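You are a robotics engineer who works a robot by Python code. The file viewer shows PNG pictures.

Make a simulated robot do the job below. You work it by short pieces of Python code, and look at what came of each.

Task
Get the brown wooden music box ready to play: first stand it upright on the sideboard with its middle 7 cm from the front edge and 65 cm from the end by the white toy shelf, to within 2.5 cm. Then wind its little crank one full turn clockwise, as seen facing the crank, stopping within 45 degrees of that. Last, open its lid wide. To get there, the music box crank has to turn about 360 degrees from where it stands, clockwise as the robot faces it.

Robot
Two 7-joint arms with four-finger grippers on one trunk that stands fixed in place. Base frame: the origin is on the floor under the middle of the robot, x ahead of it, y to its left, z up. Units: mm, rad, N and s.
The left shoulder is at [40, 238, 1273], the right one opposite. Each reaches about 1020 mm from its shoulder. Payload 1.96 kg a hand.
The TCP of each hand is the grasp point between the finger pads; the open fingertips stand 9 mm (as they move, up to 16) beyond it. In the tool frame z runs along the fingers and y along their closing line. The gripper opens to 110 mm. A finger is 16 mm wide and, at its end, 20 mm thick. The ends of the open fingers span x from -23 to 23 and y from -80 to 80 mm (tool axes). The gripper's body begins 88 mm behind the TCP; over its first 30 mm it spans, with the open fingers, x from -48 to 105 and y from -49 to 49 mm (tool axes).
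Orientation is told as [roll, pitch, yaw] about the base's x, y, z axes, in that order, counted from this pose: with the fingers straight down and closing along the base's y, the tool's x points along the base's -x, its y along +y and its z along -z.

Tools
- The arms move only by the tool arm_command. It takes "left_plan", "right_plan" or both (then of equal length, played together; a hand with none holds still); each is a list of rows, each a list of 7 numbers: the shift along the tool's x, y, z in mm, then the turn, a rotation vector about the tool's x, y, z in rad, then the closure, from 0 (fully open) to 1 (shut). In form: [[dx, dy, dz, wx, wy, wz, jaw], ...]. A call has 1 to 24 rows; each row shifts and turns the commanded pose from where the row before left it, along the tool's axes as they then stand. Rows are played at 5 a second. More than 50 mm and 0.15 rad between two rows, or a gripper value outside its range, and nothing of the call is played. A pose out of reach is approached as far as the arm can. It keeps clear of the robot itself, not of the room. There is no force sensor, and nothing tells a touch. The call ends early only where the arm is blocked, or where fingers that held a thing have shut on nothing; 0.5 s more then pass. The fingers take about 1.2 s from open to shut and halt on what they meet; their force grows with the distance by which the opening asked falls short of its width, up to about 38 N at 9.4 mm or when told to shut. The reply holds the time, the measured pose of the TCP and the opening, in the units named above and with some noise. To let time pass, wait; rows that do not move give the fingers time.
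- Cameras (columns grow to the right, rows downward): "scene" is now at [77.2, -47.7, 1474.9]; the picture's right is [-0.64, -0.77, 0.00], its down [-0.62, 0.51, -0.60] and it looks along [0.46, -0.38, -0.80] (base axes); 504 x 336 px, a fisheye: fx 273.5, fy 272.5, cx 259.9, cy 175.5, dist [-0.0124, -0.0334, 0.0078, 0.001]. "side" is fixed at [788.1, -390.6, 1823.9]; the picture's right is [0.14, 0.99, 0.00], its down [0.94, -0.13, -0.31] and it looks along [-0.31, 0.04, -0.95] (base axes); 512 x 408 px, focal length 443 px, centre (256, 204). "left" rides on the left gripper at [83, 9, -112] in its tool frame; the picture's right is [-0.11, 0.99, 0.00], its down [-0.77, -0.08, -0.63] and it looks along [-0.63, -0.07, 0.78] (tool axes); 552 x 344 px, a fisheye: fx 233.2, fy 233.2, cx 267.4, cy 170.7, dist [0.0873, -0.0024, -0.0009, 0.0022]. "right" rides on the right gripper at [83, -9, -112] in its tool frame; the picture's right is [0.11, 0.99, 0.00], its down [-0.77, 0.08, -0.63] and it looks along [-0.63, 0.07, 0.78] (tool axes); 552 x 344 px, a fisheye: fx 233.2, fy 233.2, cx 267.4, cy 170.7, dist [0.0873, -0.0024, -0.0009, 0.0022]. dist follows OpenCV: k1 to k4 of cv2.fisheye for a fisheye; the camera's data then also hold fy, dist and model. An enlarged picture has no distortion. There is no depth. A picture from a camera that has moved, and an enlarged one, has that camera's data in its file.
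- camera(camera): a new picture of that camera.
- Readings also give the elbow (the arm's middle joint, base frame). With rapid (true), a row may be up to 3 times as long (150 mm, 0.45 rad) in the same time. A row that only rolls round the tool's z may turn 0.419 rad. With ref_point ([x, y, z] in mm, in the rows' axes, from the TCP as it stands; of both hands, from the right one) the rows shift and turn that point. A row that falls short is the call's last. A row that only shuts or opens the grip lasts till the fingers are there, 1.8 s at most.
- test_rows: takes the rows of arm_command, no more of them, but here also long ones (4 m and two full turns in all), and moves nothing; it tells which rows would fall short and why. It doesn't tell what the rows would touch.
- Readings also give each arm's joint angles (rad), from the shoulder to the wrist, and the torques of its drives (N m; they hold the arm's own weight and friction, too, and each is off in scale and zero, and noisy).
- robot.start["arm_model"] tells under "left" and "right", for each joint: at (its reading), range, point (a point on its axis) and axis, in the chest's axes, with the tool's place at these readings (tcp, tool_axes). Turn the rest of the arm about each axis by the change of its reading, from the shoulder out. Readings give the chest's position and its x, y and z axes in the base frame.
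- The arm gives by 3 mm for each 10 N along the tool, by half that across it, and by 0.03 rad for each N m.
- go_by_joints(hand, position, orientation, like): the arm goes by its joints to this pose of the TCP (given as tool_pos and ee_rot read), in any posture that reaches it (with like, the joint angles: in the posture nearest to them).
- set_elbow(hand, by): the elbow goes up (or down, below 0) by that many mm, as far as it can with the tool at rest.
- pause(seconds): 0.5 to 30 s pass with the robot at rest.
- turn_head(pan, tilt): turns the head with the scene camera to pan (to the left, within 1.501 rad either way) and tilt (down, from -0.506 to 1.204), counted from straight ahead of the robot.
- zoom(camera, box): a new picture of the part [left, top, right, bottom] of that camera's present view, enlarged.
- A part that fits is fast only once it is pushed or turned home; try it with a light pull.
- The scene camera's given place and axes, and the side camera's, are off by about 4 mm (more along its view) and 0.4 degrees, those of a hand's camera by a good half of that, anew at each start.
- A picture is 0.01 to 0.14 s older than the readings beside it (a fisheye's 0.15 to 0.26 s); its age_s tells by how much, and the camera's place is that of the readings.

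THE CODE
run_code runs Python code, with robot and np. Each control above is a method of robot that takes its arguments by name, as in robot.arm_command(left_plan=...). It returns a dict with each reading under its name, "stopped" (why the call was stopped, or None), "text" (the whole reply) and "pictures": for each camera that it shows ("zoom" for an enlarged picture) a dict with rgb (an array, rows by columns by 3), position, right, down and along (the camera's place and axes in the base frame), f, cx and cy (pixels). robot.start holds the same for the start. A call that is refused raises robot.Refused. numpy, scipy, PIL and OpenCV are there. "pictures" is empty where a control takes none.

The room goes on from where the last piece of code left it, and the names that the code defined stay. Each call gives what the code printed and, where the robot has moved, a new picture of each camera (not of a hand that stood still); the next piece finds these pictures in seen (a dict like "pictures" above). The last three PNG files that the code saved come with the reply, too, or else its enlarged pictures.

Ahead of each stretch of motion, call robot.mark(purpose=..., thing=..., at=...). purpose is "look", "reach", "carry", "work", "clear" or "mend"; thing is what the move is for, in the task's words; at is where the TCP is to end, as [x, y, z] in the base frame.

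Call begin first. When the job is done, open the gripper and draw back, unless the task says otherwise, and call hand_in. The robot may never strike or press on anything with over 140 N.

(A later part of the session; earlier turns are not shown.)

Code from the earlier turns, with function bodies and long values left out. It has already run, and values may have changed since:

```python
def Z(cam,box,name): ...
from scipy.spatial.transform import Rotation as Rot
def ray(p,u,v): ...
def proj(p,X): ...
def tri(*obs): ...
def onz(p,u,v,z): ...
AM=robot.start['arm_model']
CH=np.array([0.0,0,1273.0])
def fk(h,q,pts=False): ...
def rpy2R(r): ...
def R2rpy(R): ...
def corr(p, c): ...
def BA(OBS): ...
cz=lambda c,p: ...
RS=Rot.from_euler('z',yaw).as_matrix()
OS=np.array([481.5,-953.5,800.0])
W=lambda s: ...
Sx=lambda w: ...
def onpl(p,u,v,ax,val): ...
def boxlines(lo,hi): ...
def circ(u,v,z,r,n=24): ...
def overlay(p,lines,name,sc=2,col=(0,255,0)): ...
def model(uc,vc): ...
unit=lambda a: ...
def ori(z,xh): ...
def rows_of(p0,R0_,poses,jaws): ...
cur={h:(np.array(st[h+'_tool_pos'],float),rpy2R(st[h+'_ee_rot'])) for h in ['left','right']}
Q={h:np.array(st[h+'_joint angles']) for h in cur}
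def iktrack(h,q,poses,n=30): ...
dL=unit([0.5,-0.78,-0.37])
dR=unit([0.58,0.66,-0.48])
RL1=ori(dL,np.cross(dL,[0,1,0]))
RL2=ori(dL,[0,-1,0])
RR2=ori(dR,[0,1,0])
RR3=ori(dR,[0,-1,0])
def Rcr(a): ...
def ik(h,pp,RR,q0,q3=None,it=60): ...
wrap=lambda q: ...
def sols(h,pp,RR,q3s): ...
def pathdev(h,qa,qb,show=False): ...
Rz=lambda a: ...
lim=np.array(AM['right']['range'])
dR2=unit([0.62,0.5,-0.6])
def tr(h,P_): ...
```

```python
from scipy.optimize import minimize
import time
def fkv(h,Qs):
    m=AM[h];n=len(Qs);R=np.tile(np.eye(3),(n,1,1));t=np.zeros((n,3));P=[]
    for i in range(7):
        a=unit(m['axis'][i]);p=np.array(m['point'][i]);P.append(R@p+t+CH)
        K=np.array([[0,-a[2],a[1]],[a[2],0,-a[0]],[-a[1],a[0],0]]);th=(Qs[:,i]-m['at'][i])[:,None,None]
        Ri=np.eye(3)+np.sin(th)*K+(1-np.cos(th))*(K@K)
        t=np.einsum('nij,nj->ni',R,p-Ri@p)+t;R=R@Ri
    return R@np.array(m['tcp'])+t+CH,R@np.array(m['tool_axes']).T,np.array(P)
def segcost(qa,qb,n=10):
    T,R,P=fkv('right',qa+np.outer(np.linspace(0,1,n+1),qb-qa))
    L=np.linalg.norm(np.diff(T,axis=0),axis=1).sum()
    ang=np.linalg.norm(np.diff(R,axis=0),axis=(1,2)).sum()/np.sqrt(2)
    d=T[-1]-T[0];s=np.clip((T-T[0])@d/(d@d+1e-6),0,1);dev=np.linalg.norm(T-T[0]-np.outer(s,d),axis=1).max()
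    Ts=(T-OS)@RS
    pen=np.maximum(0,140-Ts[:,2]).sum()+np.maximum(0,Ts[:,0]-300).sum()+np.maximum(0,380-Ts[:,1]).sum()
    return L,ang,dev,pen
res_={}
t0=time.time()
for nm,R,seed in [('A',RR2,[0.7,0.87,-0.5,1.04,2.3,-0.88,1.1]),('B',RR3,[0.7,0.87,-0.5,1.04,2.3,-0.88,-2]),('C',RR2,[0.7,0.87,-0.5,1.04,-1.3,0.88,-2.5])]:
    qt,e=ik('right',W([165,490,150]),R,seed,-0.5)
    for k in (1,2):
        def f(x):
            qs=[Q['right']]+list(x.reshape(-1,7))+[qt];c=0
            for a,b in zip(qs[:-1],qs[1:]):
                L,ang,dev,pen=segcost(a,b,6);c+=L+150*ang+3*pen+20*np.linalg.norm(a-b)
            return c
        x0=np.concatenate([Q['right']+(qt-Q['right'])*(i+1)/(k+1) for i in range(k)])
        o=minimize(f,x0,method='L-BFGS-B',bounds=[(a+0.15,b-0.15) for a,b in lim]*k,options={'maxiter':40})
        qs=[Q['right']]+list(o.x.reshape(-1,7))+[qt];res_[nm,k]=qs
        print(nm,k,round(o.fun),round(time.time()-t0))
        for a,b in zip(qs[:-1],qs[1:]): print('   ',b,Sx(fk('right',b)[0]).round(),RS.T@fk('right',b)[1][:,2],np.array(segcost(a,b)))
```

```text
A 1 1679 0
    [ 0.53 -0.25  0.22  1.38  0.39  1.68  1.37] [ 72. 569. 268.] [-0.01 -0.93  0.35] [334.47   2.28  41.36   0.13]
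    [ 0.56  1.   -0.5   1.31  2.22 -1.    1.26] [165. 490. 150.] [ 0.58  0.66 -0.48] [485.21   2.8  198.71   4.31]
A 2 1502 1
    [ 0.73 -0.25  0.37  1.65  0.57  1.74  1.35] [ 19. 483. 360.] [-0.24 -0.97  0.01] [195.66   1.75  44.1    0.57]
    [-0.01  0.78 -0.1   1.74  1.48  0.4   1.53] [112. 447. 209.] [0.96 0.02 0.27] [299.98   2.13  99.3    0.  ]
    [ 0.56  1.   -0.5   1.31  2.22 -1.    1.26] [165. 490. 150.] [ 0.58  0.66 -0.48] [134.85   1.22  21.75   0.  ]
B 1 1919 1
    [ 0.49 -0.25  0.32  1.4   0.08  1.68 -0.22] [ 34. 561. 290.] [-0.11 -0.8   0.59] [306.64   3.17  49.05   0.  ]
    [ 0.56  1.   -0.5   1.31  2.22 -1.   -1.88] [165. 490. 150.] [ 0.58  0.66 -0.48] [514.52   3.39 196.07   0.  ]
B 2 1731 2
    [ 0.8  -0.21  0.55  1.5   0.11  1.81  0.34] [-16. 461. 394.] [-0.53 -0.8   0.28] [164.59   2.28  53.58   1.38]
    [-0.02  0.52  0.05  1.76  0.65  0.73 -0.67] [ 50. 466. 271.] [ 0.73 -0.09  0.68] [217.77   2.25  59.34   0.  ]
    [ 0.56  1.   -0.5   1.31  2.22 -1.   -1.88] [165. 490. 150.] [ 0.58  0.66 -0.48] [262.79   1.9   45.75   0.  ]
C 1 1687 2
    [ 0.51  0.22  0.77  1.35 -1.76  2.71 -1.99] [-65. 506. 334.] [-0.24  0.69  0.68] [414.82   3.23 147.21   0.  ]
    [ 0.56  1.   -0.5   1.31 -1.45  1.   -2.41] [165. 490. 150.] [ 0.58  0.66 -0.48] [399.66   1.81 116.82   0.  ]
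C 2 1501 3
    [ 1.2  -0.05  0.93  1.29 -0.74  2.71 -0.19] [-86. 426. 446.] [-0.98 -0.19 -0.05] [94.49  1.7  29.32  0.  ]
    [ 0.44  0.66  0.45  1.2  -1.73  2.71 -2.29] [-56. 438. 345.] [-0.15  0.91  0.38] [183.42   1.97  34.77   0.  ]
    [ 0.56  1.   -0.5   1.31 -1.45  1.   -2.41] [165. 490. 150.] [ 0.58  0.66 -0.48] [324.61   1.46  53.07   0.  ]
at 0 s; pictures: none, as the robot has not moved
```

```python
qt,e=ik('right',W([165,490,130]),RR2,[0.7,0.87,-0.5,1.04,-1.3,0.88,-2.5],-0.6)
WP={}
for q3max,q2min in [(0.2,0.5),(-0.1,0.6),(-0.4,0.7)]:
    def f(x):
        L,ang,dev,pen=segcost(Q['right'],x,10);c=L+150*ang+3*pen+10*max(0,dev-160)
        L,ang,dev,pen=segcost(x,qt,6);return c+L+150*ang+3*pen
    b=[(a+0.25,b-0.25) for a,b in lim];b[2]=(-2,q3max);b[1]=(q2min,2)
    o=minimize(f,[0.5,q2min,q3max,1.3,-1.7,2.3,-2],method='L-BFGS-B',bounds=b,options={'maxiter':80})
    WP[q3max]=o.x;print(round(o.fun),o.x,pathdev('right',Q['right'],o.x,True),pathdev('right',o.x,qt))
    iktrack('right',o.x,[(W([165,490,130]),RR2),(W([205,525,55]),RR2),(W([70,566,55]),RR2)])
```

```text
0.0 tcp [-46. 414. 459.] z [ 0.  0. -1.] x [-0.93  0.38 -0.  ] wrist [-46. 414. 686.] elbow [ 460. -200. 1410.]
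0.1 tcp [-100.  378.  448.] z [-0.32 -0.09 -0.94] x [-0.94  0.14  0.31] wrist [-27. 398. 663.] elbow [ 477. -228. 1351.]
0.2 tcp [-146.  356.  459.] z [-0.61 -0.13 -0.78] x [-0.78 -0.06  0.63] wrist [ -6. 386. 636.] elbow [ 483. -256. 1290.]
0.3 tcp [-176.  349.  486.] z [-0.84 -0.14 -0.52] x [-0.49 -0.22  0.85] wrist [ 16. 380. 605.] elbow [ 479. -284. 1229.]
0.4 tcp [-184.  358.  517.] z [-0.97 -0.08 -0.21] x [-0.17 -0.37  0.91] wrist [ 38. 377. 565.] elbow [ 466. -310. 1170.]
0.5 tcp [-167.  383.  541.] z [-0.99  0.03  0.11] x [ 0.08 -0.51  0.85] wrist [ 59. 376. 517.] elbow [ 442. -336. 1114.]
0.6 tcp [-131.  420.  544.] z [-0.91  0.19  0.38] x [ 0.18 -0.64  0.75] wrist [ 76. 378. 458.] elbow [ 411. -362. 1063.]
0.7 tcp [-85. 464. 516.] z [-0.74  0.37  0.56] x [ 0.15 -0.72  0.68] wrist [ 84. 379. 389.] elbow [ 371. -387. 1018.]
0.8 tcp [-41. 508. 454.] z [-0.54  0.57  0.62] x [ 0.05 -0.72  0.69] wrist [ 81. 379. 312.] elbow [ 326. -411.  981.]
0.9 tcp [-16. 545. 359.] z [-0.35  0.74  0.57] x [-0.06 -0.63  0.78] wrist [ 64. 376. 229.] elbow [ 276. -434.  952.]
1.0 tcp [-22. 569. 240.] z [-0.22  0.88  0.42] x [-0.14 -0.46  0.88] wrist [ 29. 369. 144.] elbow [ 223. -456.  932.]
1949 [ 0.41  0.5   0.2   1.17 -1.74  2.61 -2.54] (160, 666, np.float64(3.5)) (60, 270, np.float64(1.51))
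[ 0.48  0.55  0.27  1.28 -2.34  1.68 -2.66] elbow [ 240. -477.  956.] wrist [ 543. -618. 1039.] err 0.0 
[ 0.55  0.45  0.24  1.04 -2.35  1.55 -2.79] elbow [ 275. -438.  954.] wrist [ 586. -586.  964.] err 0.0 
[ 0.17  0.39  0.35  1.61 -2.37  1.6  -2.58] elbow [ 141. -419.  880.] wrist [ 455. -534.  964.] err 0.0 
0.0 tcp [-46. 414. 459.] z [ 0.  0. -1.] x [-0.93  0.38 -0.  ] wrist [-46. 414. 686.] elbow [ 460. -200. 1410.]
0.1 tcp [-94. 371. 457.] z [-0.28 -0.11 -0.95] x [-0.95  0.14  0.27] wrist [-29. 397. 674.] elbow [ 476. -233. 1353.]
0.2 tcp [-135.  343.  474.] z [-0.56 -0.2  -0.81] x [-0.81 -0.05  0.58] wrist [ -8. 388. 658.] elbow [ 483. -264. 1293.]
0.3 tcp [-161.  333.  503.] z [-0.79 -0.23 -0.57] x [-0.53 -0.2   0.82] wrist [ 18. 385. 633.] elbow [ 478. -295. 1233.]
0.4 tcp [-166.  342.  535.] z [-0.94 -0.21 -0.27] x [-0.2  -0.33  0.92] wrist [ 48. 388. 597.] elbow [ 464. -325. 1175.]
0.5 tcp [-149.  367.  557.] z [-0.99 -0.12  0.04] x [ 0.09 -0.46  0.89] wrist [ 77. 395. 547.] elbow [ 440. -354. 1121.]
0.6 tcp [-115.  406.  557.] z [-0.94  0.02  0.33] x [ 0.26 -0.58  0.77] wrist [100. 403. 481.] elbow [ 408. -382. 1071.]
0.7 tcp [-71. 452. 527.] z [-0.81  0.19  0.55] x [ 0.29 -0.69  0.67] wrist [113. 408. 401.] elbow [ 368. -410. 1029.]
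0.8 tcp [-33. 498. 461.] z [-0.63  0.39  0.67] x [ 0.22 -0.74  0.64] wrist [110. 409. 308.] elbow [ 323. -436.  994.]
0.9 tcp [-15. 537. 363.] z [-0.44  0.59  0.68] x [ 0.11 -0.71  0.69] wrist [ 85. 403. 208.] elbow [ 272. -461.  968.]
1.0 tcp [-30. 561. 243.] z [-0.29  0.75  0.59] x [ 0.03 -0.61  0.79] wrist [ 37. 389. 109.] elbow [ 219. -485.  951.]
2242 [ 0.42  0.6  -0.1   1.08 -1.38  2.61 -2.58] (160, 669, np.float64(3.52)) (70, 288, np.float64(1.76))
[ 0.45  0.68  0.08  1.28 -2.08  1.47 -2.55] elbow [ 219. -517.  978.] wrist [ 543. -618. 1039.] err 0.0 
[ 0.54  0.56  0.02  1.04 -2.09  1.38 -2.7 ] elbow [ 260. -473.  968.] wrist [ 586. -586.  964.] err 0.0 
[ 0.13  0.56  0.17  1.61 -2.14  1.34 -2.42] elbow [ 120. -476.  907.] wrist [ 455. -534.  964.] err 0.0 
0.0 tcp [-46. 414. 459.] z [ 0.  0. -1.] x [-0.93  0.38 -0.  ] wrist [-46. 414. 686.] elbow [ 460. -200. 1410.]
0.1 tcp [-89. 364. 464.] z [-0.23 -0.14 -0.96] x [-0.96  0.18  0.21] wrist [-35. 396. 683.] elbow [ 476. -237. 1353.]
0.2 tcp [-125.  331.  483.] z [-0.48 -0.25 -0.84] x [-0.87  0.02  0.49] wrist [-17. 389. 675.] elbow [ 482. -272. 1293.]
0.3 tcp [-148.  317.  512.] z [-0.69 -0.33 -0.64] x [-0.65 -0.09  0.75] wrist [ 10. 392. 658.] elbow [ 477. -306. 1233.]
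0.4 tcp [-152.  322.  541.] z [-0.86 -0.35 -0.37] x [-0.33 -0.17  0.93] wrist [ 43. 403. 626.] elbow [ 461. -339. 1175.]
0.5 tcp [-137.  345.  560.] z [-0.94 -0.32 -0.06] x [ 0.02 -0.24  0.97] wrist [ 78. 418. 574.] elbow [ 435. -371. 1121.]
0.6 tcp [-107.  380.  558.] z [-0.94 -0.23  0.25] x [ 0.32 -0.33  0.89] wrist [107. 433. 501.] elbow [ 401. -402. 1073.]
0.7 tcp [-70. 422. 528.] z [-0.85 -0.09  0.53] x [ 0.51 -0.43  0.75] wrist [122. 444. 408.] elbow [ 358. -432. 1032.]
0.8 tcp [-39. 465. 466.] z [-0.68  0.08  0.73] x [ 0.58 -0.54  0.61] wrist [116. 446. 301.] elbow [ 310. -460. 1000.]
0.9 tcp [-27. 502. 376.] z [-0.48  0.28  0.83] x [ 0.57 -0.62  0.54] wrist [ 82. 438. 187.] elbow [ 258. -487.  977.]
1.0 tcp [-45. 525. 266.] z [-0.28  0.48  0.83] x [ 0.52 -0.66  0.55] wrist [ 19. 416.  77.] elbow [ 203. -513.  965.]
2612 [ 0.4   0.7  -0.4   1.12 -0.86  2.61 -2.25] (163, 625, np.float64(3.52)) (100, 348, np.float64(2.31))
[ 0.45  0.71  0.02  1.28 -2.    1.41 -2.52] elbow [ 214. -529.  986.] wrist [ 543. -618. 1039.] err 0.0 
[ 0.54  0.59 -0.04  1.04 -2.01  1.33 -2.68] elbow [ 257. -483.  973.] wrist [ 586. -586.  964.] err 0.0 
[ 0.12  0.61  0.11  1.61 -2.07  1.26 -2.38] elbow [ 116. -493.  918.] wrist [ 455. -534.  964.] err 0.0
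at 0 s; pictures: none, as the robot has not moved
```

```python
dR=unit([0.57,0.62,-0.54]);RRc=ori(dR,[0,-1,0])
for via,zd_ in [([100,440,330],[0.9,-0.3,-0.3]),([120,440,280],[1,-0.1,-0.1]),([120,420,300],[0.8,-0.6,0]),([120,450,250],[1,0,-0.3])]:
    Rv=ori(zd_,[0,-0.7,-0.7])
    print(via,zd_,tr('right',[(W(via),Rv)]))
    qv=iktrack('right',Q['right'],[(W(via),Rv)])[-1]
    for q3 in (0.1,-0.4):
        qt,e=ik('right',W([165,490,150]),RRc,[0.7,0.87,-0.5,1.04,2.3,-0.88,-2],q3);print('   direct',qt,pathdev('right',qv,qt))
    q=qv.copy()
    for q3 in np.arange(qv[2],-0.5,-0.1):
        q,e=ik('right',W(via),Rv,q,q3)
        if abs((qv[2]-q3)%0.4)<0.01 or abs((qv[2]-q3)%0.4)>0.39: print('     sw',q,fk('right',q,True)[2][3].round(),pathdev('right',q,qt))
```

```text
[100, 440, 330] [0.9, -0.3, -0.3] every row is in reach
[ 1.03 -0.34  1.17  2.17  2.54  1.7   0.73] elbow [ 413. -120. 1064.] wrist [ 419. -438. 1199.] err 0.0 
   direct [ 0.47  0.67  0.1   1.35  1.83 -1.56 -1.52] (279, 987, np.float64(6.52))
   direct [ 0.54  0.96 -0.4   1.35  2.06 -1.1  -1.68] (319, 1055, np.float64(6.52))
     sw [ 1.03 -0.34  1.17  2.17  2.54  1.7   0.73] [ 413. -120. 1064.] (319, 1055, np.float64(6.52))
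     sw [ 0.7  -0.12  0.77  2.17  2.6   1.73  1.21] [ 344. -210.  951.] (238, 811, np.float64(6.54))
     sw [0.43 0.31 0.37 2.17 2.71 1.7  1.86] [ 243. -385.  907.] (177, 607, np.float64(6.59))
     sw [ 0.33  0.84 -0.03  2.17  2.83  1.59  2.6 ] [ 166. -568. 1004.] (138, 473, np.float64(6.65))
     sw [ 0.47  1.17 -0.43  2.17  2.86  1.5   3.05] [ 151. -640. 1121.] (131, 427, np.float64(6.71))
[120, 440, 280] [1, -0.1, -0.1] every row is in reach
[ 1.01 -0.29  1.42  2.02  2.96  1.78  0.44] elbow [ 410. -143. 1048.] wrist [ 416. -484. 1103.] err 0.0 LIM
   direct [ 0.47  0.67  0.1   1.35  1.83 -1.56 -1.52] (321, 1067, np.float64(6.71))
   direct [ 0.54  0.96 -0.4   1.35  2.06 -1.1  -1.68] (353, 1109, np.float64(6.7))
     sw [ 1.01 -0.29  1.42  2.02  2.96  1.78  0.44] [ 410. -143. 1048.] (353, 1109, np.float64(6.7))
     sw [ 0.67 -0.17  1.02  2.02  3.17  1.54  0.95] [ 329. -192.  939.] (260, 834, np.float64(6.64))
     sw [0.36 0.13 0.62 2.02 3.3  1.22 1.59] [ 220. -314.  875.] (187, 598, np.float64(6.6))
     sw [0.14 0.6  0.22 2.02 3.17 0.91 2.45] [ 123. -495.  920.] (130, 403, np.float64(6.61))
     sw [ 0.13  1.04 -0.18  2.02  2.81  0.85  3.29] [ 102. -618. 1051.] (90, 283, np.float64(6.68))
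[120, 420, 300] [0.8, -0.6, 0] every row is in reach
[ 0.57 -0.24  0.73  2.01  2.72  0.79  1.89] elbow [ 294. -156.  919.] wrist [ 467. -393. 1100.] err 0.0 
   direct [ 0.47  0.67  0.1   1.35  1.83 -1.56 -1.52] (186, 620, np.float64(6.44))
   direct [ 0.54  0.96 -0.4   1.35  2.06 -1.1  -1.68] (238, 693, np.float64(6.46))
     sw [ 0.57 -0.24  0.73  2.01  2.72  0.79  1.89] [ 294. -156.  919.] (238, 693, np.float64(6.46))
     sw [0.36 0.12 0.33 2.01 2.37 1.02 2.53] [ 222. -304.  874.] (195, 524, np.float64(6.58))
     sw [ 0.3   0.57 -0.07  2.01  2.18  1.39  2.98] [ 181. -475.  925.] (150, 413, np.float64(6.7))
     sw [ 0.42  0.9  -0.47  2.01  2.14  1.67  3.25] [ 184. -575. 1023.] (136, 381, np.float64(6.77))
[120, 450, 250] [1, 0, -0.3] every row is in reach
[ 1.12 -0.27  1.5   2.    2.61  2.01  0.21] elbow [ 433. -153. 1084.] wrist [ 422. -497. 1115.] err 0.0 
   direct [ 0.47  0.67  0.1   1.35  1.83 -1.56 -1.52] (378, 1178, np.float64(6.69))
   direct [ 0.54  0.96 -0.4   1.35  2.06 -1.1  -1.68] (415, 1240, np.float64(6.69))
     sw [ 1.12 -0.27  1.5   2.    2.61  2.01  0.21] [ 433. -153. 1084.] (415, 1240, np.float64(6.69))
     sw [ 0.77 -0.17  1.1   2.    2.88  1.86  0.71] [ 359. -191.  968.] (313, 946, np.float64(6.66))
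     sw [0.45 0.09 0.7  2.   3.16 1.58 1.31] [ 254. -297.  889.] (227, 689, np.float64(6.64))
     sw [0.2  0.53 0.3  2.   3.34 1.19 2.06] [ 145. -471.  910.] (157, 478, np.float64(6.65))
     sw [ 0.13  1.   -0.1   2.    3.22  0.88  2.87] [ 105. -610. 1039.] (109, 331, np.float64(6.69))
at 0 s; pictures: scene, side
```

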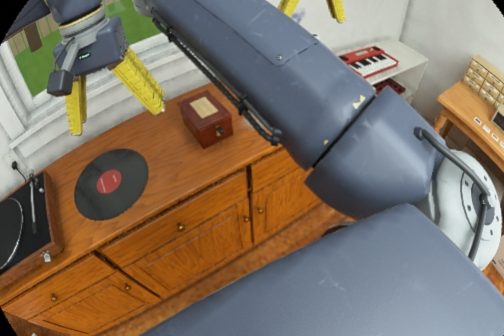

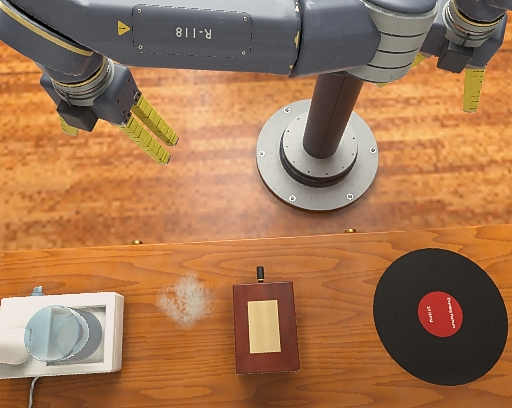

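```python
rng=np.random.default_rng(0)
RRc=ori(dR,np.cross(dR,[0,1,0]))
qt,e=ik('right',W([165,490,150]),RRc,[0.7,0.87,-0.5,1.04,-1.3,0.88,-1],-0.6);print(qt)
for k in (1,2):
    out=[]
    for s in range(10):
        def f(x):
            qs=[Q['right']]+list(x.reshape(-1,7))+[qt];c=0
            for a,b in zip(qs[:-1],qs[1:]):
                L,ang,dev,pen=segcost(a,b,6);c+=L+150*ang+3*pen+20*np.linalg.norm(a-b)+10*max(0,dev-160)
            return c
        x0=np.concatenate([Q['right']+(qt-Q['right'])*(i+1)/(k+1)+rng.normal(size=7)*[.3,.3,.5,.4,1,1,.5]-[0,0,0,0,0,0.8,0] for i in range(k)])
        o=minimize(f,x0,method='L-BFGS-B',bounds=[(a+0.15,b-0.15) for a,b in lim]*k,options={'maxiter':60})
        out.append((o.fun,o.x))
    out.sort(key=lambda a:a[0]);last=0
    for fun,x in out:
        if fun-last<15: continue
        last=fun;qs=[Q['right']]+list(x.reshape(-1,7))+[qt];res_[k,round(fun)]=qs;print(k,round(fun))
        for a,b in zip(qs[:-1],qs[1:]): print('   ',b,Sx(fk('right',b)[0]).round(),RS.T@fk('right',b)[1][:,2],np.array(segcost(a,b)))
```

```text
[ 0.62  1.04 -0.6   1.35 -1.5   0.97 -0.7 ]
1 1622
    [ 0.63  0.12  0.77  1.   -1.59  2.71 -0.78] [  1. 503. 304.] [-0.3   0.3   0.91] [351.59   3.01  91.7    0.03]
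    [ 0.62  1.04 -0.6   1.35 -1.5   0.97 -0.7 ] [165. 490. 150.] [ 0.57  0.62 -0.54] [387.48   2.2  132.85   0.  ]
2 1423
    [ 1.18 -0.04  0.89  1.18 -0.7   2.71  0.31] [-52. 424. 436.] [-0.95 -0.3   0.01] [84.73  1.62 39.26  0.  ]
    [ 0.5   0.59  0.46  1.01 -1.78  2.71 -1.12] [-13. 436. 313.] [-0.07  0.85  0.52] [191.96   1.91  27.     0.  ]
    [ 0.62  1.04 -0.6   1.35 -1.5   0.97 -0.7 ] [165. 490. 150.] [ 0.57  0.62 -0.54] [278.3    1.48  53.98   0.  ]
2 1449
    [ 0.97  0.01  0.79  1.16 -0.95  2.71 -0.3 ] [-50. 448. 417.] [-0.89 -0.17  0.42] [154.03   2.14  63.83   0.  ]
    [ 0.4   0.69  0.34  1.12 -1.49  2.32 -1.17] [ -0. 442. 308.] [0.07 0.92 0.39] [166.6    1.72  22.66   0.  ]
    [ 0.62  1.04 -0.6   1.35 -1.5   0.97 -0.7 ] [165. 490. 150.] [ 0.57  0.62 -0.54] [256.99   1.22  45.53   0.  ]
at 0 s; pictures: none, as the robot has not moved
```

```python
qt,e=ik('right',W([165,490,130]),RRc,[0.7,0.87,-0.5,1.04,-1.3,0.88,-1],-0.2)
def f(x):
    L,ang,dev,pen=segcost(Q['right'],x,10);c=L+150*ang+3*pen+10*max(0,dev-175)
    L,ang,dev,pen=segcost(x,qt,6);w=Sx(fk('right',x,True)[2][5])
    return c+L+150*ang+3*pen+5*max(0,175-w[2])
b=[(a+0.3,b-0.3) for a,b in lim];b[2]=(-2,0.15);b[1]=(0.6,2)
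o=minimize(f,[0.5,0.6,0.1,1.3,-1.7,2.3,-1],method='L-BFGS-B',bounds=b,options={'maxiter':150})
qwp=o.x;print(round(o.fun),o.x,pathdev('right',Q['right'],o.x,True),pathdev('right',o.x,qt))
T1,R1=fk('right',qwp)
w=Rot.from_matrix(RRc@R1.T).as_rotvec()
iktrack('right',o.x,[(T1+(W([175,490,120])-T1)*t,Rot.from_rotvec(w*t).as_matrix()@R1) for t in (.25,.5,.75,1)]+[(W([205,525,55]),RRc),(W([70,566,55]),RRc)]);
```

```text
0.0 tcp [-46. 414. 459.] z [ 0.  0. -1.] x [-0.93  0.38 -0.  ] wrist [-46. 414. 686.] elbow [ 460. -200. 1410.]
0.1 tcp [-103.  373.  451.] z [-0.32 -0.09 -0.94] x [-0.92  0.25  0.29] wrist [-30. 394. 665.] elbow [ 477. -233. 1352.]
0.2 tcp [-153.  347.  466.] z [-0.62 -0.14 -0.77] x [-0.78  0.17  0.6 ] wrist [-12. 378. 642.] elbow [ 482. -265. 1293.]
0.3 tcp [-185.  339.  497.] z [-0.85 -0.13 -0.51] x [-0.52  0.12  0.84] wrist [  9. 368. 613.] elbow [ 478. -296. 1233.]
0.4 tcp [-193.  349.  534.] z [-0.98 -0.06 -0.19] x [-0.2   0.07  0.98] wrist [ 30. 362. 578.] elbow [ 463. -327. 1175.]
0.5 tcp [-175.  375.  561.] z [-0.99  0.07  0.13] x [0.13 0.02 0.99] wrist [ 51. 359. 533.] elbow [ 439. -357. 1121.]
0.6 tcp [-134.  413.  566.] z [-0.89  0.24  0.39] x [ 0.39 -0.04  0.92] wrist [ 68. 357. 478.] elbow [ 407. -386. 1072.]
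0.7 tcp [-83. 457. 538.] z [-0.71  0.44  0.55] x [ 0.57 -0.11  0.82] wrist [ 78. 355. 412.] elbow [ 367. -414. 1030.]
0.8 tcp [-35. 498. 471.] z [-0.49  0.64  0.59] x [ 0.67 -0.15  0.73] wrist [ 77. 351. 338.] elbow [ 322. -441.  997.]
0.9 tcp [ -6. 530. 369.] z [-0.3   0.82  0.49] x [ 0.73 -0.14  0.67] wrist [ 62. 344. 257.] elbow [ 272. -467.  972.]
1.0 tcp [-12. 545. 244.] z [-0.18  0.94  0.3 ] x [ 0.78 -0.05  0.63] wrist [ 29. 331. 175.] elbow [ 221. -492.  957.]
2087 [ 0.43  0.6   0.15  1.15 -1.74  2.56 -1.46] (178, 714, np.float64(3.32)) (46, 242, np.float64(1.29))
[ 0.47  0.63  0.18  1.11 -1.88  2.36 -1.41] elbow [ 228. -504.  972.] wrist [ 538. -654.  997.] err 0.0 
[ 0.48  0.63  0.22  1.14 -2.02  2.14 -1.31] elbow [ 233. -503.  974.] wrist [ 538. -659. 1020.] err 0.0 
[ 0.49  0.6   0.25  1.2  -2.2   1.91 -1.17] elbow [ 239. -493.  969.] wrist [ 543. -643. 1036.] err 0.0 
[ 0.51  0.54  0.24  1.26 -2.42  1.68 -1.03] elbow [ 250. -474.  961.] wrist [ 556. -610. 1043.] err 0.0 
[ 0.55  0.45  0.22  1.08 -2.43  1.56 -1.11] elbow [ 275. -438.  953.] wrist [ 589. -577.  978.] err 0.0 
[ 0.18  0.4   0.32  1.65 -2.46  1.62 -0.91] elbow [ 143. -422.  882.] wrist [ 458. -525.  978.] err 0.0
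at 0 s; pictures: none, as the robot has not moved
```

```python
def show(r):
    print('t',r['time_s'],'stopped',r['stopped'])
    for h in ['left','right']:
        R=rpy2R(r[h+'_ee_rot']);p=np.array(r[h+'_tool_pos'])
        print(h,'S',Sx(p),'dev',RS.T@(p-cur[h][0]),'rotdev',np.degrees(RS.T@Rot.from_matrix(R@cur[h][1].T).as_rotvec()),'w',r[h+'_width'],'\n   q',np.array(r[h+'_joint angles']),'tq',np.array(r[h+'_joint torques']),'elbow',r[h+'_elbow'])
        Q[h]=np.array(r[h+'_joint angles'])
robot.mark(purpose='reach',thing='music box',at=W([195,525,60]).tolist())
try:
    r=robot.go_by_joints(hand='right',position=T1.tolist(),orientation=R2rpy(R1).tolist(),like=qwp.tolist())
    cur['right']=(T1,rpy2R(R2rpy(R1)));print(r['text']);show(r)
except robot.Refused as e: print('refused',e)
```

```text
refused it found no way there; nothing moved
at 0 s; pictures: scene, side
```

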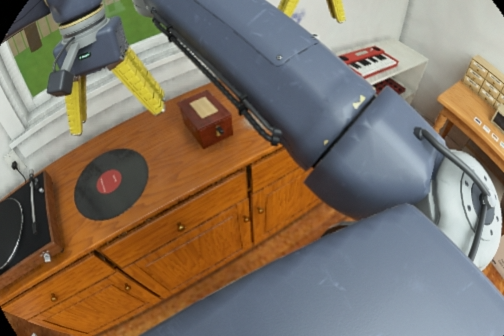

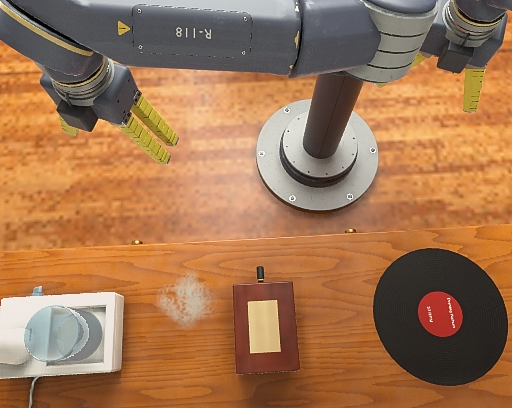

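```python
def seg2(qa,qb,n=8):
    ts=np.linspace(0,1,n+1)
    T,R,P=fkv('right',qa+np.outer(ts,qb-qa))
    dev=np.linalg.norm(T-T[0]-np.outer(ts,T[-1]-T[0]),axis=1).max()
    cam=T+R@np.array([95,-9,-120]);a=P[4];d=P[5]-P[4]
    s=np.clip(((cam-a)*d).sum(1)/(d*d).sum(1),0,1);cd=np.linalg.norm(cam-a-s[:,None]*d,axis=1).min()
    return dev,cd,((P[5]-OS)@RS)[:,2].min()
print(seg2(Q['right'],qwp))
cands={}
for nm,R,seed in [('Cup',RRc,[0.7,0.87,-0.5,1.04,-1.3,0.88,-1]),('Cin',ori(dR,[0,1,0]),[0.7,0.87,-0.5,1.04,-1.3,0.88,-2.4]),('Ain',ori(dR,[0,1,0]),[0.7,0.87,-0.5,1.04,2.3,-0.88,1.1]),('B',ori(dR,[0,-1,0]),[0.7,0.87,-0.5,1.04,2.3,-0.88,-2])]:
    qt,e=ik('right',W([165,490,150]),R,seed,-0.5);out=[]
    for s in range(6):
        def f(x):
            qs=[Q['right'],x,qt];c=0
            for a,b in zip(qs[:-1],qs[1:]):
                L,ang,dev,pen=segcost(a,b,6);d2,cd,wz=seg2(a,b,6);c+=L+150*ang+3*pen+20*np.linalg.norm(a-b)+10*max(0,d2-170)+5*max(0,165-wz)
            return c
        x0=(Q['right']+qt)/2+rng.normal(size=7)*[.3,.3,.5,.4,1,1,.5]
        o=minimize(f,x0,method='L-BFGS-B',bounds=[(a+0.25,b-0.25) for a,b in lim],options={'maxiter':60});out.append((o.fun,o.x))
    fun,x=min(out,key=lambda a:a[0]);qs=[Q['right'],x,qt];cands[nm]=qs;print(nm,round(fun))
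    for a,b in zip(qs[:-1],qs[1:]): print('   ',b,Sx(fk('right',b)[0]).round(),RS.T@fk('right',b)[1][:,2],np.array(segcost(a,b)),np.array(seg2(a,b)))
```

```text
(np.float64(276.4674096188922), np.float64(135.2106019946919), np.float64(174.9999996038938))
Cup 1628
    [ 0.76  0.07  0.78  1.02 -1.37  2.61 -0.59] [  8. 493. 364.] [-0.46  0.14  0.87] [302.82   2.84  82.01   0.92] [127.96 135.21 165.  ]
    [ 0.57  1.   -0.5   1.35 -1.58  1.03 -0.69] [165. 490. 150.] [ 0.57  0.62 -0.54] [444.31   2.41 140.88   0.  ] [152.66 143.97 165.  ]
Cin 1718
    [ 0.58  0.15  0.77  1.27 -1.59  2.61 -1.72] [-43. 512. 346.] [-0.31  0.52  0.79] [382.95   3.24 127.4    0.  ] [154.53 135.21 165.  ]
    [ 0.57  1.   -0.5   1.35 -1.58  1.03 -2.26] [165. 490. 150.] [ 0.57  0.62 -0.54] [419.81   2.14 130.84   0.  ] [133.   143.97 165.  ]
Ain 1767
    [ 0.51 -0.15 -0.07  1.32  0.62  1.69  1.34] [125. 628. 251.] [ 0.24 -0.9   0.36] [454.94   2.43  75.93  22.62] [169.84 135.21 169.15]
    [ 0.57  1.   -0.5   1.35  2.11 -1.03  1.43] [165. 490. 150.] [ 0.57  0.62 -0.54] [414.52   2.65 168.45   1.79] [170.   144.   165.31]
B 2030
    [ 0.51 -0.15  0.03  1.32  0.41  1.58  0.07] [117. 613. 290.] [ 0.19 -0.82  0.55] [430.69   3.17  64.09  37.67] [168.66 135.21 165.  ]
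    [ 0.57  1.   -0.5   1.35  2.11 -1.03 -1.71] [165. 490. 150.] [ 0.57  0.62 -0.54] [426.1    3.53 169.26   2.49] [170.   143.97 165.  ]
at 0 s; pictures: none, as the robot has not moved
```

```python
qs=cands['Cin']
pathdev('right',qs[0],qs[1],True);pathdev('right',qs[1],qs[2],True)
def gbj(h,q):
    T,R=fk(h,q);R=rpy2R(R2rpy(R))
    r=robot.go_by_joints(hand=h,position=T.tolist(),orientation=R2rpy(R).tolist(),like=[float(a) for a in q])
    cur[h]=(T,R);show(r);return r
def clear_ok(qa,qb):
    T,R,P=fkv('right',qa+np.outer(np.linspace(0,1,21),qb-qa));w=(P[5]-OS)@RS
    dj=np.hypot(np.maximum(0,np.hypot(w[:,0]-205,w[:,1]-220)-55),np.maximum(0,w[:,2]-185))
    print('wrist: to jug',dj.min(),'min z',w[:,2].min(),'min v',w[:,1].min());return dj.min()>110 and w[:,2].min()>140 and w[:,1].min()>290
if clear_ok(qs[0],qs[1]) & clear_ok(qs[1],qs[2]):
    try:
        r=gbj('right',qs[1])
        if not r['stopped']: r=gbj('right',qs[2])
    except robot.Refused as e: print('refused',e)
```

```text
0.0 tcp [-46. 414. 459.] z [ 0.  0. -1.] x [-0.93  0.38 -0.  ] wrist [-46. 414. 686.] elbow [ 460. -200. 1410.]
0.1 tcp [-87. 398. 434.] z [-0.29 -0.05 -0.95] x [-0.94  0.17  0.28] wrist [-20. 409. 652.] elbow [ 475. -213. 1357.]
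0.2 tcp [-124.  387.  426.] z [-0.56 -0.08 -0.82] x [-0.82 -0.02  0.57] wrist [  5. 405. 613.] elbow [ 483. -226. 1302.]
0.3 tcp [-152.  381.  431.] z [-0.78 -0.09 -0.61] x [-0.59 -0.18  0.78] wrist [ 26. 401. 571.] elbow [ 483. -239. 1247.]
0.4 tcp [-168.  381.  443.] z [-0.93 -0.08 -0.35] x [-0.31 -0.33  0.89] wrist [ 44. 399. 524.] elbow [ 476. -252. 1192.]
0.5 tcp [-169.  389.  456.] z [-1.   -0.04 -0.07] x [-0.04 -0.46  0.89] wrist [ 58. 398. 472.] elbow [ 462. -264. 1138.]
0.6 tcp [-156.  404.  465.] z [-0.98  0.03  0.21] x [ 0.15 -0.58  0.8 ] wrist [ 67. 397. 417.] elbow [ 441. -277. 1087.]
0.7 tcp [-131.  426.  462.] z [-0.88  0.13  0.46] x [ 0.25 -0.69  0.68] wrist [ 69. 396. 357.] elbow [ 414. -289. 1039.]
0.8 tcp [-99. 452. 443.] z [-0.72  0.25  0.65] x [ 0.26 -0.77  0.58] wrist [ 64. 395. 295.] elbow [ 380. -301.  995.]
0.9 tcp [-68. 481. 404.] z [-0.52  0.38  0.76] x [ 0.2  -0.81  0.55] wrist [ 51. 394. 230.] elbow [ 342. -313.  956.]
1.0 tcp [-43. 512. 346.] z [-0.31  0.52  0.79] x [ 0.12 -0.81  0.58] wrist [ 29. 393. 165.] elbow [ 298. -325.  923.]
0.0 tcp [-43. 512. 346.] z [-0.31  0.52  0.79] x [ 0.12 -0.81  0.58] wrist [ 29. 393. 165.] elbow [ 298. -325.  923.]
0.1 tcp [ -8. 534. 364.] z [-0.21  0.67  0.71] x [ 0.04 -0.73  0.69] wrist [ 41. 383. 202.] elbow [ 296. -359.  931.]
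0.2 tcp [ 25. 557. 371.] z [-0.11  0.79  0.6 ] x [-0.05 -0.61  0.79] wrist [ 51. 377. 233.] elbow [ 292. -391.  941.]
0.3 tcp [ 57. 576. 365.] z [-0.01  0.88  0.47] x [-0.14 -0.46  0.88] wrist [ 58. 375. 259.] elbow [ 286. -423.  953.]
0.4 tcp [ 85. 590. 350.] z [0.1  0.94 0.31] x [-0.21 -0.29  0.93] wrist [ 64. 375. 278.] elbow [ 278. -453.  966.]
0.5 tcp [111. 597. 325.] z [0.19 0.97 0.15] x [-0.28 -0.09  0.96] wrist [ 67. 376. 291.] elbow [ 269. -482.  981.]
0.6 tcp [133. 595. 294.] z [ 0.29  0.96 -0.02] x [-0.33  0.12  0.94] wrist [ 67. 376. 298.] elbow [ 258. -509.  998.]
0.7 tcp [149. 582. 259.] z [ 0.37  0.91 -0.17] x [-0.38  0.32  0.87] wrist [ 65. 375. 298.] elbow [ 246. -535. 1016.]
0.8 tcp [161. 561. 221.] z [ 0.45  0.84 -0.32] x [-0.41  0.51  0.76] wrist [ 59. 370. 294.] elbow [ 233. -559. 1035.]
0.9 tcp [166. 529. 185.] z [ 0.51  0.74 -0.44] x [-0.43  0.67  0.61] wrist [ 49. 362. 285.] elbow [ 218. -582. 1055.]
1.0 tcp [165. 490. 150.] z [ 0.57  0.62 -0.54] x [-0.45  0.78  0.43] wrist [ 35. 349. 273.] elbow [ 201. -602. 1077.]
wrist: to jug 183.2693550571165 min z 165.00164029264465 min v 393.1317186359825
wrist: to jug 171.88780474295908 min z 165.00164029264465 min v 348.8214976466731
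refused it found no way there; nothing moved
at 0 s; pictures: scene, side
```

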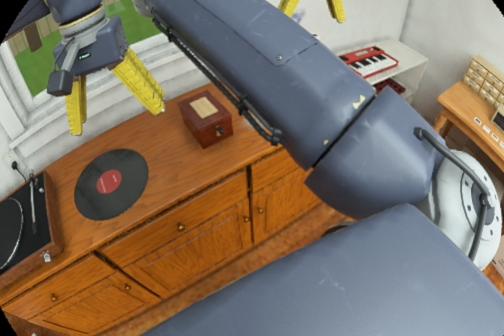

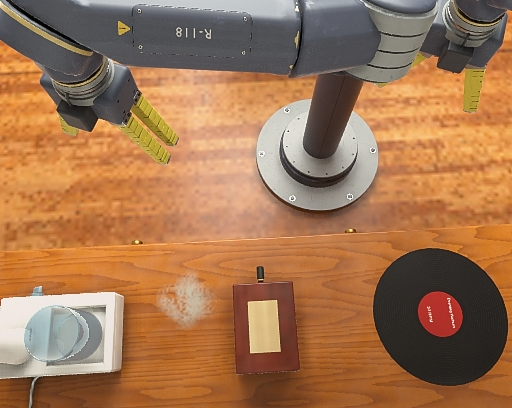

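```python
from scipy.interpolate import PchipInterpolator, CubicSpline
JAW={'left':0.0,'right':0.0}
def ease(n,a=0.25):
    t=(np.arange(n)+0.5)/n;v=np.minimum(1,np.minimum(t,1-t)/a);s=np.cumsum(v);return s/s[-1]
def path(h,pts,R,jaw,n,a=0.25,jw=(0,1)):
    # smooth path through sideboard points pts, turning on the way
    p0,Ra=cur[h];P=np.array([p0]+[W(p) for p in pts]);d=np.r_[0,np.cumsum(np.linalg.norm(np.diff(P,axis=0),axis=1)+1e-6)]
    sp=PchipInterpolator(d/d[-1],(P-OS)@RS);R=Ra if R is None else R;w=Rot.from_matrix(R@Ra.T).as_rotvec();jaw=JAW[h] if jaw is None else jaw
    s=ease(n,a)
    return [(W(sp(t)),Rot.from_rotvec(w*t).as_matrix()@Ra) for t in s],[float(JAW[h]+(jaw-JAW[h])*np.clip((t-jw[0])/(jw[1]-jw[0]),0,1)) for t in s]
def play(test=False,**pl):
    kw={h+'_plan':rows_of(*cur[h],*pl[h]) for h in pl}
    t=robot.test_rows(**kw)['text']
    if test or 'every row is in reach' not in t:
        print('TEST',t,{k:(np.linalg.norm(np.array(v)[:,:3],axis=1).max(),np.linalg.norm(np.array(v)[:,3:6],axis=1).max()) for k,v in kw.items()});return None
    r=robot.arm_command(**kw)
    for h in pl: cur[h]=pl[h][0][-1];JAW[h]=pl[h][1][-1]
    show(r)
    if r['stopped']: print(r['text'])
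    return r
robot.mark(purpose='reach',thing='music box',at=W([208,693,50]).tolist())
r=play(left=path('left',[[180,735,125]],RL2,0.75,18))
print(r['text'])
```

```text
t 4.3 stopped None
left S [179.98 735.84 124.  ] dev [-0.02  0.84 -1.  ] rotdev [0.31 0.01 0.03] w 27.4 
   q [ 0.93  0.01 -1.12  1.12 -2.15  0.53 -1.52] tq [32.68 -6.74  8.58  6.57  0.03 -1.04  0.06] elbow [401.4, 211.3, 1017.9]
right S [-45.8  415.01 458.3 ] dev [0.1  0.01 0.  ] rotdev [0. 0. 0.] w 110.2 
   q [ 1.87 -0.16  1.37  1.73  0.46  2.2   1.2 ] tq [28.81 -1.45 -8.49 -3.58 -0.13  0.2   0.46] elbow [461.4, -201.2, 1411.2]
time_s: 4.3
left_tool_pos: [723.3, -235.6, 924.0]
left_ee_rot: [-1.134, 0.48, 0.699]
left_width: 27.4
left_joint angles: [0.925, 0.012, -1.121, 1.122, -2.155, 0.525, -1.52]
left_joint torques: [32.68, -6.74, 8.58, 6.57, 0.03, -1.04, 0.06]
left_elbow: [401.4, 211.3, 1017.9]
right_tool_pos: [471.1, -536.1, 1258.3]
right_ee_rot: [0.001, 0.0, -0.47]
right_width: 110.2
right_joint angles: [1.871, -0.159, 1.367, 1.728, 0.457, 2.199, 1.204]
right_joint torques: [28.81, -1.45, -8.49, -3.58, -0.13, 0.2, 0.46]
right_elbow: [461.4, -201.2, 1411.2]
left joints allow a turn about the tool's z of: [2.967, -2.269]
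chest position: [0.7, -0.2, 1273.0]
chest axes: [[1.0, 0.0, 0.0], [0.0, 1.0, 0.0], [0.0, 0.0, 1.0]]
head pan, tilt: [-0.695, 0.932]
at 4 s; pictures: scene, left, side
```

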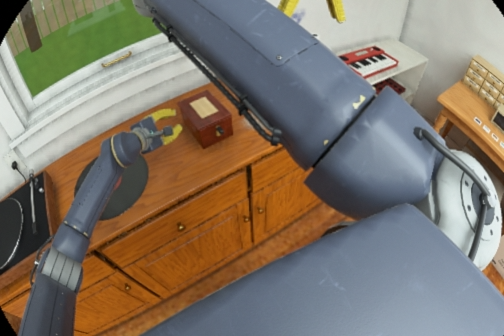

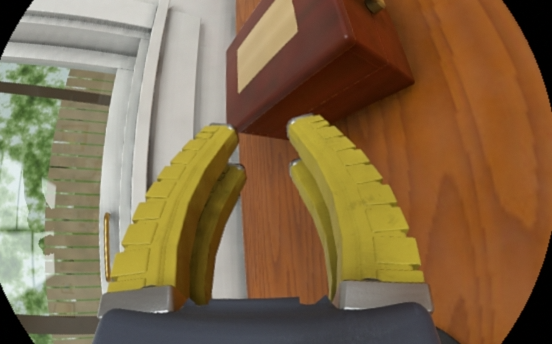

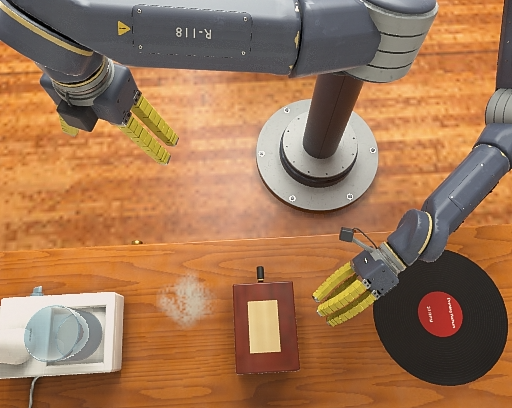

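```python
robot.mark(purpose='reach',thing='music box',at=W([208,525,50]).tolist())
try:
    r=gbj('right',qs[1])
    if not r['stopped']: r=gbj('right',qs[2])
except robot.Refused as e: print('refused',e)
f1=Z('side',[300,230,400,340],'f1')
f2=Z('left',[170,80,370,240],'f2')
f3=Z('scene',[135,85,235,165],'f3')
```

```text
refused it found no way there; nothing moved
f1 (408, 512, 3) {'position': array([ 788.1, -390.6, 1823.9]), 'right': array([0.14, 0.99, 0.  ]), 'down': array([ 0.94, -0.13, -0.31]), 'along': array([-0.31,  0.04, -0.95]), 'f': 1643.2, 'cx': -92.7, 'cy': -96.4, 'age_s': 0.079}
f2 (552, 552, 3) {'position': array([ 612.9, -191.3,  998.7]), 'right': array([-0.52,  0.12, -0.85]), 'down': array([ 0.3 ,  0.95, -0.05]), 'along': array([ 0.8 , -0.28, -0.53]), 'f': 589.6, 'cx': 267.9, 'cy': 307.0, 'age_s': 0.198}
f3 (504, 504, 3) {'position': array([  77.3,  -47.7, 1474.9]), 'right': array([-0.64, -0.77,  0.  ]), 'down': array([-0.62,  0.51, -0.6 ]), 'along': array([ 0.46, -0.38, -0.8 ]), 'f': 1184.6, 'cx': 612.2, 'cy': 497.4, 'age_s': 0.218}
at 4 s; pictures: scene, side, f1.png, f2.png, f3.png
```

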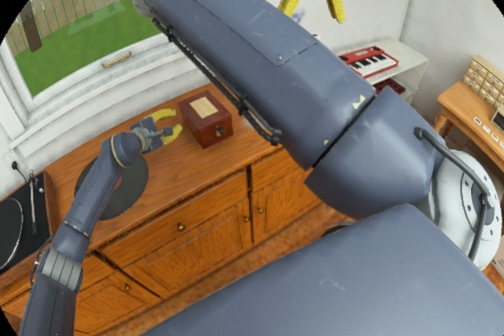

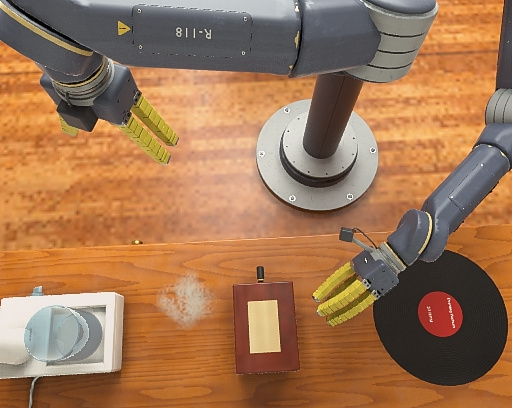

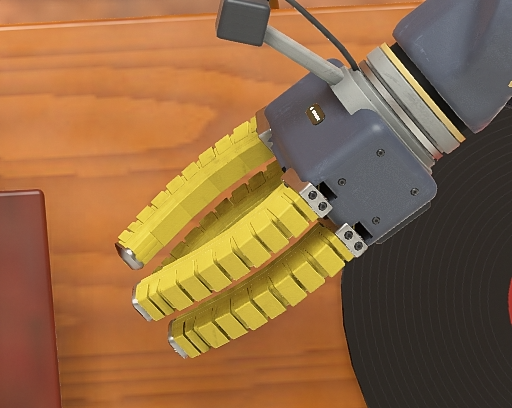

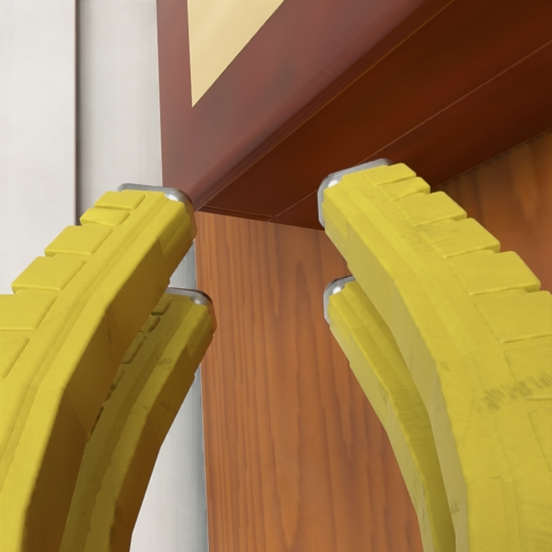

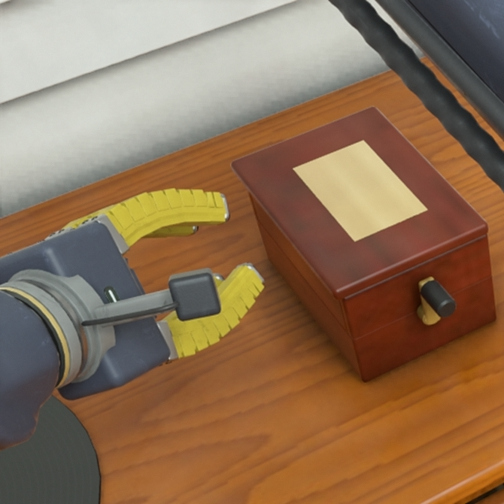

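```python
RRin=ori(dR,[0,1,0])
def jpath(qs,n=4): return [fk('right',a+(b-a)*t) for a,b in zip(qs[:-1],qs[1:]) for t in np.linspace(0,1,n+1)[1:]]
tail=[(W([208,525,50]),RRin),(W([72,566,50]),RRin),(W([-60,540,70]),ori([1,0.3,-0.2],[0,1,0])),(W([-45,650,60]),Rcr(-90)),(W([-45,650,40]),Rcr(30)),(W([-45,650,40]),Rcr(150))]
for nm,q_ in [('Cin',cands['Cin']),('Ain',cands['Ain']),('A1',res_['A',1]),('A2',res_['A',2]),('C2',res_['C',2])]:
    P_=jpath(q_);print(nm,len(P_),tr('right',P_+tail))
```

```text
Cin 8 every row is in reach
Ain 8 right hand would fall short: row 4, 5, 6, 7, 8, 9, 10, 11, 12, 13, 14 (row 4: the arm would meet the robot's body; short by 137.0 mm and 0.419 rad; another posture of the arm reaches the last pose)
A1 8 right hand would fall short: row 4, 5, 6, 7, 8, 9, 10, 11, 12, 13, 14 (row 4: the arm would meet the other arm; short by 79.0 mm and 0.279 rad; another posture of the arm reaches the last pose)
A2 12 right hand would fall short: row 18 (row 18: the arm would meet the robot's body; short by 0.0 mm and 1.571 rad; another posture of the arm reaches the last pose)
C2 12 every row is in reach
at 4 s; pictures: scene, side
```

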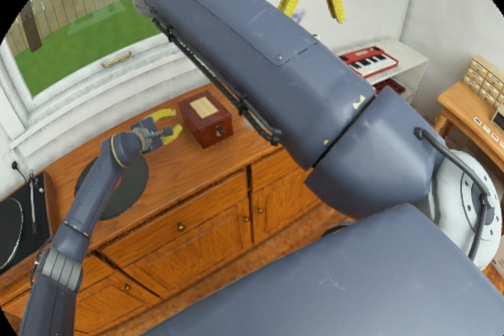

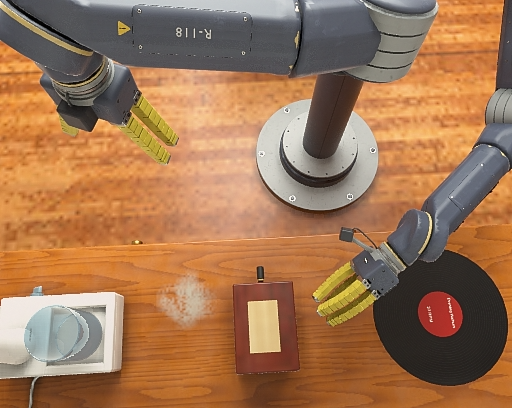

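```python
p0,Ra=cur['right'];pe=W([180,485,125])
w=Rot.from_matrix(RRin@Ra.T).as_rotvec();wl=w*(1-2*np.pi/np.linalg.norm(w));print(RS.T@unit(wl),np.linalg.norm(wl))
def tail2(a0,tot): return [(W([208,525,50]),RRin),(W([72,566,50]),RRin),(W([-75,560,70]),ori([1,0.3,-0.2],[0,1,0]))]+[(W([-45,650,55]),Rcr(a0+a)) for a in [0,120,240,280,310,tot]]
Pl=[(p0+(pe-p0)*t,Rot.from_rotvec(wl*t).as_matrix()@Ra) for t in np.linspace(0,1,11)[1:]]
print('long geodesic',tr('right',Pl+tail2(-90,335)));iktrack('right',Q['right'],Pl,10)
Pc=jpath(res_['C',2]);
print('C2',tr('right',Pc+tail2(-90,335)));iktrack('right',Q['right'],Pc+tail2(-90,335),10)
Ps=[(p0+(pe-p0)*t**2,R) for t,(p,R) in zip(np.linspace(0,1,13)[1:],Pc)]
print('C2 straight',tr('right',Ps+tail2(-90,335)));iktrack('right',Q['right'],Ps,10);
```

```text
[-0.75  0.23  0.62] 4.970891178649799
long geodesic right hand would fall short: row 16, 17, 18, 19 (row 16: the arm would meet the robot's body; short by 0.0 mm and 1.728 rad; another posture of the arm reaches the last pose)
[ 1.61 -0.31  1.18  1.81  0.71  1.92  1.12] elbow [ 470. -132. 1303.] wrist [ 514. -447. 1436.] err 0.0 
[ 1.31 -0.43  0.98  1.92  1.    1.61  1.06] elbow [ 445.  -79. 1185.] wrist [ 527. -368. 1356.] err 0.0 LIM
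[ 0.98 -0.48  0.8   2.03  1.35  1.27  0.97] elbow [ 389.  -56. 1068.] wrist [ 513. -317. 1257.] err 0.0 LIM
[ 0.64 -0.4   0.62  2.09  1.75  0.97  0.84] elbow [309. -82. 956.] wrist [ 480. -306. 1155.] err 0.0 LIM
[ 0.32 -0.16  0.43  2.08  2.13  0.76  0.73] elbow [ 208. -183.  866.] wrist [ 443. -335. 1067.] err 0.0 
[0.1  0.2  0.27 2.   2.41 0.53 0.74] elbow [ 117. -335.  847.] wrist [ 416. -397. 1007.] err 0.0 
[0.   0.57 0.11 1.86 2.6  0.24 0.79] elbow [  75. -480.  903.] wrist [ 411. -475.  979.] err 0.0 
[ 0.07  0.9  -0.15  1.68  2.7  -0.08  0.85] elbow [  91. -583.  998.] wrist [ 435. -549.  984.] err 0.0 
[ 0.41  1.11 -0.61  1.47  2.63 -0.41  0.98] elbow [ 151. -626. 1087.] wrist [ 487. -601. 1012.] err 0.0 
[ 0.8   1.07 -0.95  1.24  2.39 -0.83  1.16] elbow [ 223. -613. 1121.] wrist [ 561. -615. 1048.] err 0.0 
C2 right hand would fall short: row 21 (row 21: the arm would meet the robot's body; short by 0.0 mm and 0.105 rad; another posture of the arm reaches the last pose)
[ 1.84 -0.16  1.44  1.62  0.19  2.1   1.1 ] elbow [ 465. -200. 1393.] wrist [ 522. -535. 1454.] err 0.0 
[ 1.79 -0.16  1.54  1.51 -0.13  2.09  1.01] elbow [ 471. -199. 1372.] wrist [ 574. -527. 1406.] err 0.0 
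[ 1.74 -0.16  1.65  1.4  -0.51  2.19  0.89] elbow [ 476. -201. 1343.] wrist [ 621. -514. 1341.] err 0.0 
[ 1.64 -0.15  1.75  1.29 -0.95  2.43  0.65] elbow [ 482. -203. 1300.] wrist [ 658. -496. 1257.] err 0.0 
[ 1.49 -0.04  1.67  1.27 -1.54  2.83 -0.09] elbow [ 482. -255. 1234.] wrist [ 623. -566. 1189.] err 0.0 
[ 1.03  0.14  1.1   1.25 -1.72  2.98 -1.12] elbow [ 420. -328. 1063.] wrist [ 579. -626. 1134.] err 0.0 LIM
[ 0.7   0.39  0.74  1.23 -1.77  2.91 -1.8 ] elbow [ 317. -428.  983.] wrist [ 530. -678. 1090.] err 0.0 LIM
[ 0.46  0.63  0.51  1.2  -1.85  2.8  -2.33] elbow [ 220. -510.  972.] wrist [ 479. -722. 1058.] err 0.0 
[ 0.52  0.61  0.41  1.23 -2.03  2.55 -2.41] elbow [ 243. -504.  981.] wrist [ 514. -691. 1083.] err 0.0 
[ 0.55  0.58  0.36  1.26 -2.2   2.3  -2.49] elbow [ 257. -492.  980.] wrist [ 537. -660. 1091.] err 0.0 
[ 0.55  0.55  0.34  1.29 -2.35  2.05 -2.58] elbow [ 260. -477.  971.] wrist [ 547. -634. 1081.] err 0.0 
[ 0.51  0.5   0.35  1.31 -2.47  1.8  -2.69] elbow [ 253. -462.  955.] wrist [ 543. -618. 1059.] err 0.0 
[ 0.57  0.4   0.31  1.06 -2.54  1.62 -2.75] elbow [ 286. -421.  952.] wrist [ 592. -578.  973.] err 0.0 
[ 0.21  0.34  0.39  1.63 -2.56  1.72 -2.57] elbow [ 155. -397.  875.] wrist [ 460. -525.  973.] err 0.0 
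[-0.18 -0.11  0.73  2.11 -2.3   1.23 -2.91] elbow [ -17. -213.  834.] wrist [ 235. -435.  913.] err 0.0 
[-0.14 -0.49  0.66  2.04 -2.12  0.8  -3.29] elbow [ 12. -49. 873.] wrist [ 265. -283.  855.] err 0.0 LIM
[ 0.16 -0.69  1.12  2.04 -2.29  1.25 -1.51] elbow [111.  20. 919.] wrist [ 265. -283.  855.] err 0.0 LIM
[ 0.49 -0.75  1.57  2.04 -2.51  1.62  0.31] elbow [203.  38. 967.] wrist [ 265. -283.  855.] err 0.0 LIM
[ 0.61 -0.74  1.72  2.04 -2.59  1.74  0.91] elbow [234.  36. 984.] wrist [ 265. -283.  855.] err 0.0 LIM
[ 0.69 -0.73  1.84  2.04 -2.67  1.84  1.35] elbow [258.  32. 997.] wrist [ 265. -283.  855.] err 0.0 LIM
[ 0.77 -0.71  1.94  2.04 -2.74  1.93  1.7 ] elbow [ 278.   26. 1008.] wrist [ 265. -283.  855.] err 0.0 LIM
C2 straight right hand would fall short: row 4, 5, 6, 7, 8, 9, 10, 11, 12, 13, 14, 15, 16, 17, 18, 19, 20, 21 (row 4: joint 6 at its end (1 is at the shoulder); short by 8.0 mm and 0.157 rad; another posture of the arm reaches the last pose)
[ 1.86 -0.16  1.47  1.5   0.14  2.18  1.15] elbow [ 463. -201. 1403.] wrist [ 558. -526. 1467.] err 0.0 
[ 1.84 -0.13  1.63  1.29 -0.27  2.28  1.06] elbow [ 468. -215. 1387.] wrist [ 635. -516. 1413.] err 0.0 
[ 1.78 -0.07  1.82  1.09 -0.8   2.53  0.85] elbow [ 475. -241. 1359.] wrist [ 692. -508. 1331.] err 0.0 
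[ 1.61 -0.02  1.8   0.92 -1.69  3.24 -0.05] elbow [ 483. -263. 1281.] wrist [ 724. -505. 1233.] err 9.5 LIM
[-25.76 -14.08  14.16 -22.38 -11.41  -2.22 -38.07] elbow [   4.  201. 1225.] wrist [ -82. -113. 1112.] err 874.2 LIM
[ -0.37 -17.03   0.21 -15.93 -17.92   4.9  -64.98] elbow [ 113. -665. 1370.] wrist [ 190. -342. 1277.] err 271.4 LIM
[ -2.53 -15.84   2.69 -18.92 -18.05   8.41 -64.33] elbow [ 318. -284.  930.] wrist [ 468. -355.  628.] err 408.9 LIM
[  7.34 -16.86  -3.83 -14.62   8.41 -22.54 -52.47] elbow [-145. -634. 1349.] wrist [ 177. -536. 1422.] err 573.7 LIM
[  7.37 -18.01  -4.24 -12.92   8.07 -22.44 -53.51] elbow [ 273. -589. 1133.] wrist [ 575. -733. 1049.] err 0.0 LIM
[  7.29 -17.95  -4.06 -13.12   8.22 -23.09 -53.2 ] elbow [ 243. -602. 1120.] wrist [ 564. -715. 1065.] err 0.0 LIM
[  7.19 -17.93  -3.97 -13.3    8.23 -23.59 -53.08] elbow [ 222. -606. 1103.] wrist [ 557. -676. 1062.] err 0.0 LIM
[  7.11 -17.97  -3.92 -13.42   8.18 -24.04 -53.04] elbow [ 217. -595. 1077.] wrist [ 558. -624. 1034.] err 0.0 LIM
at 4 s; pictures: scene, side
```

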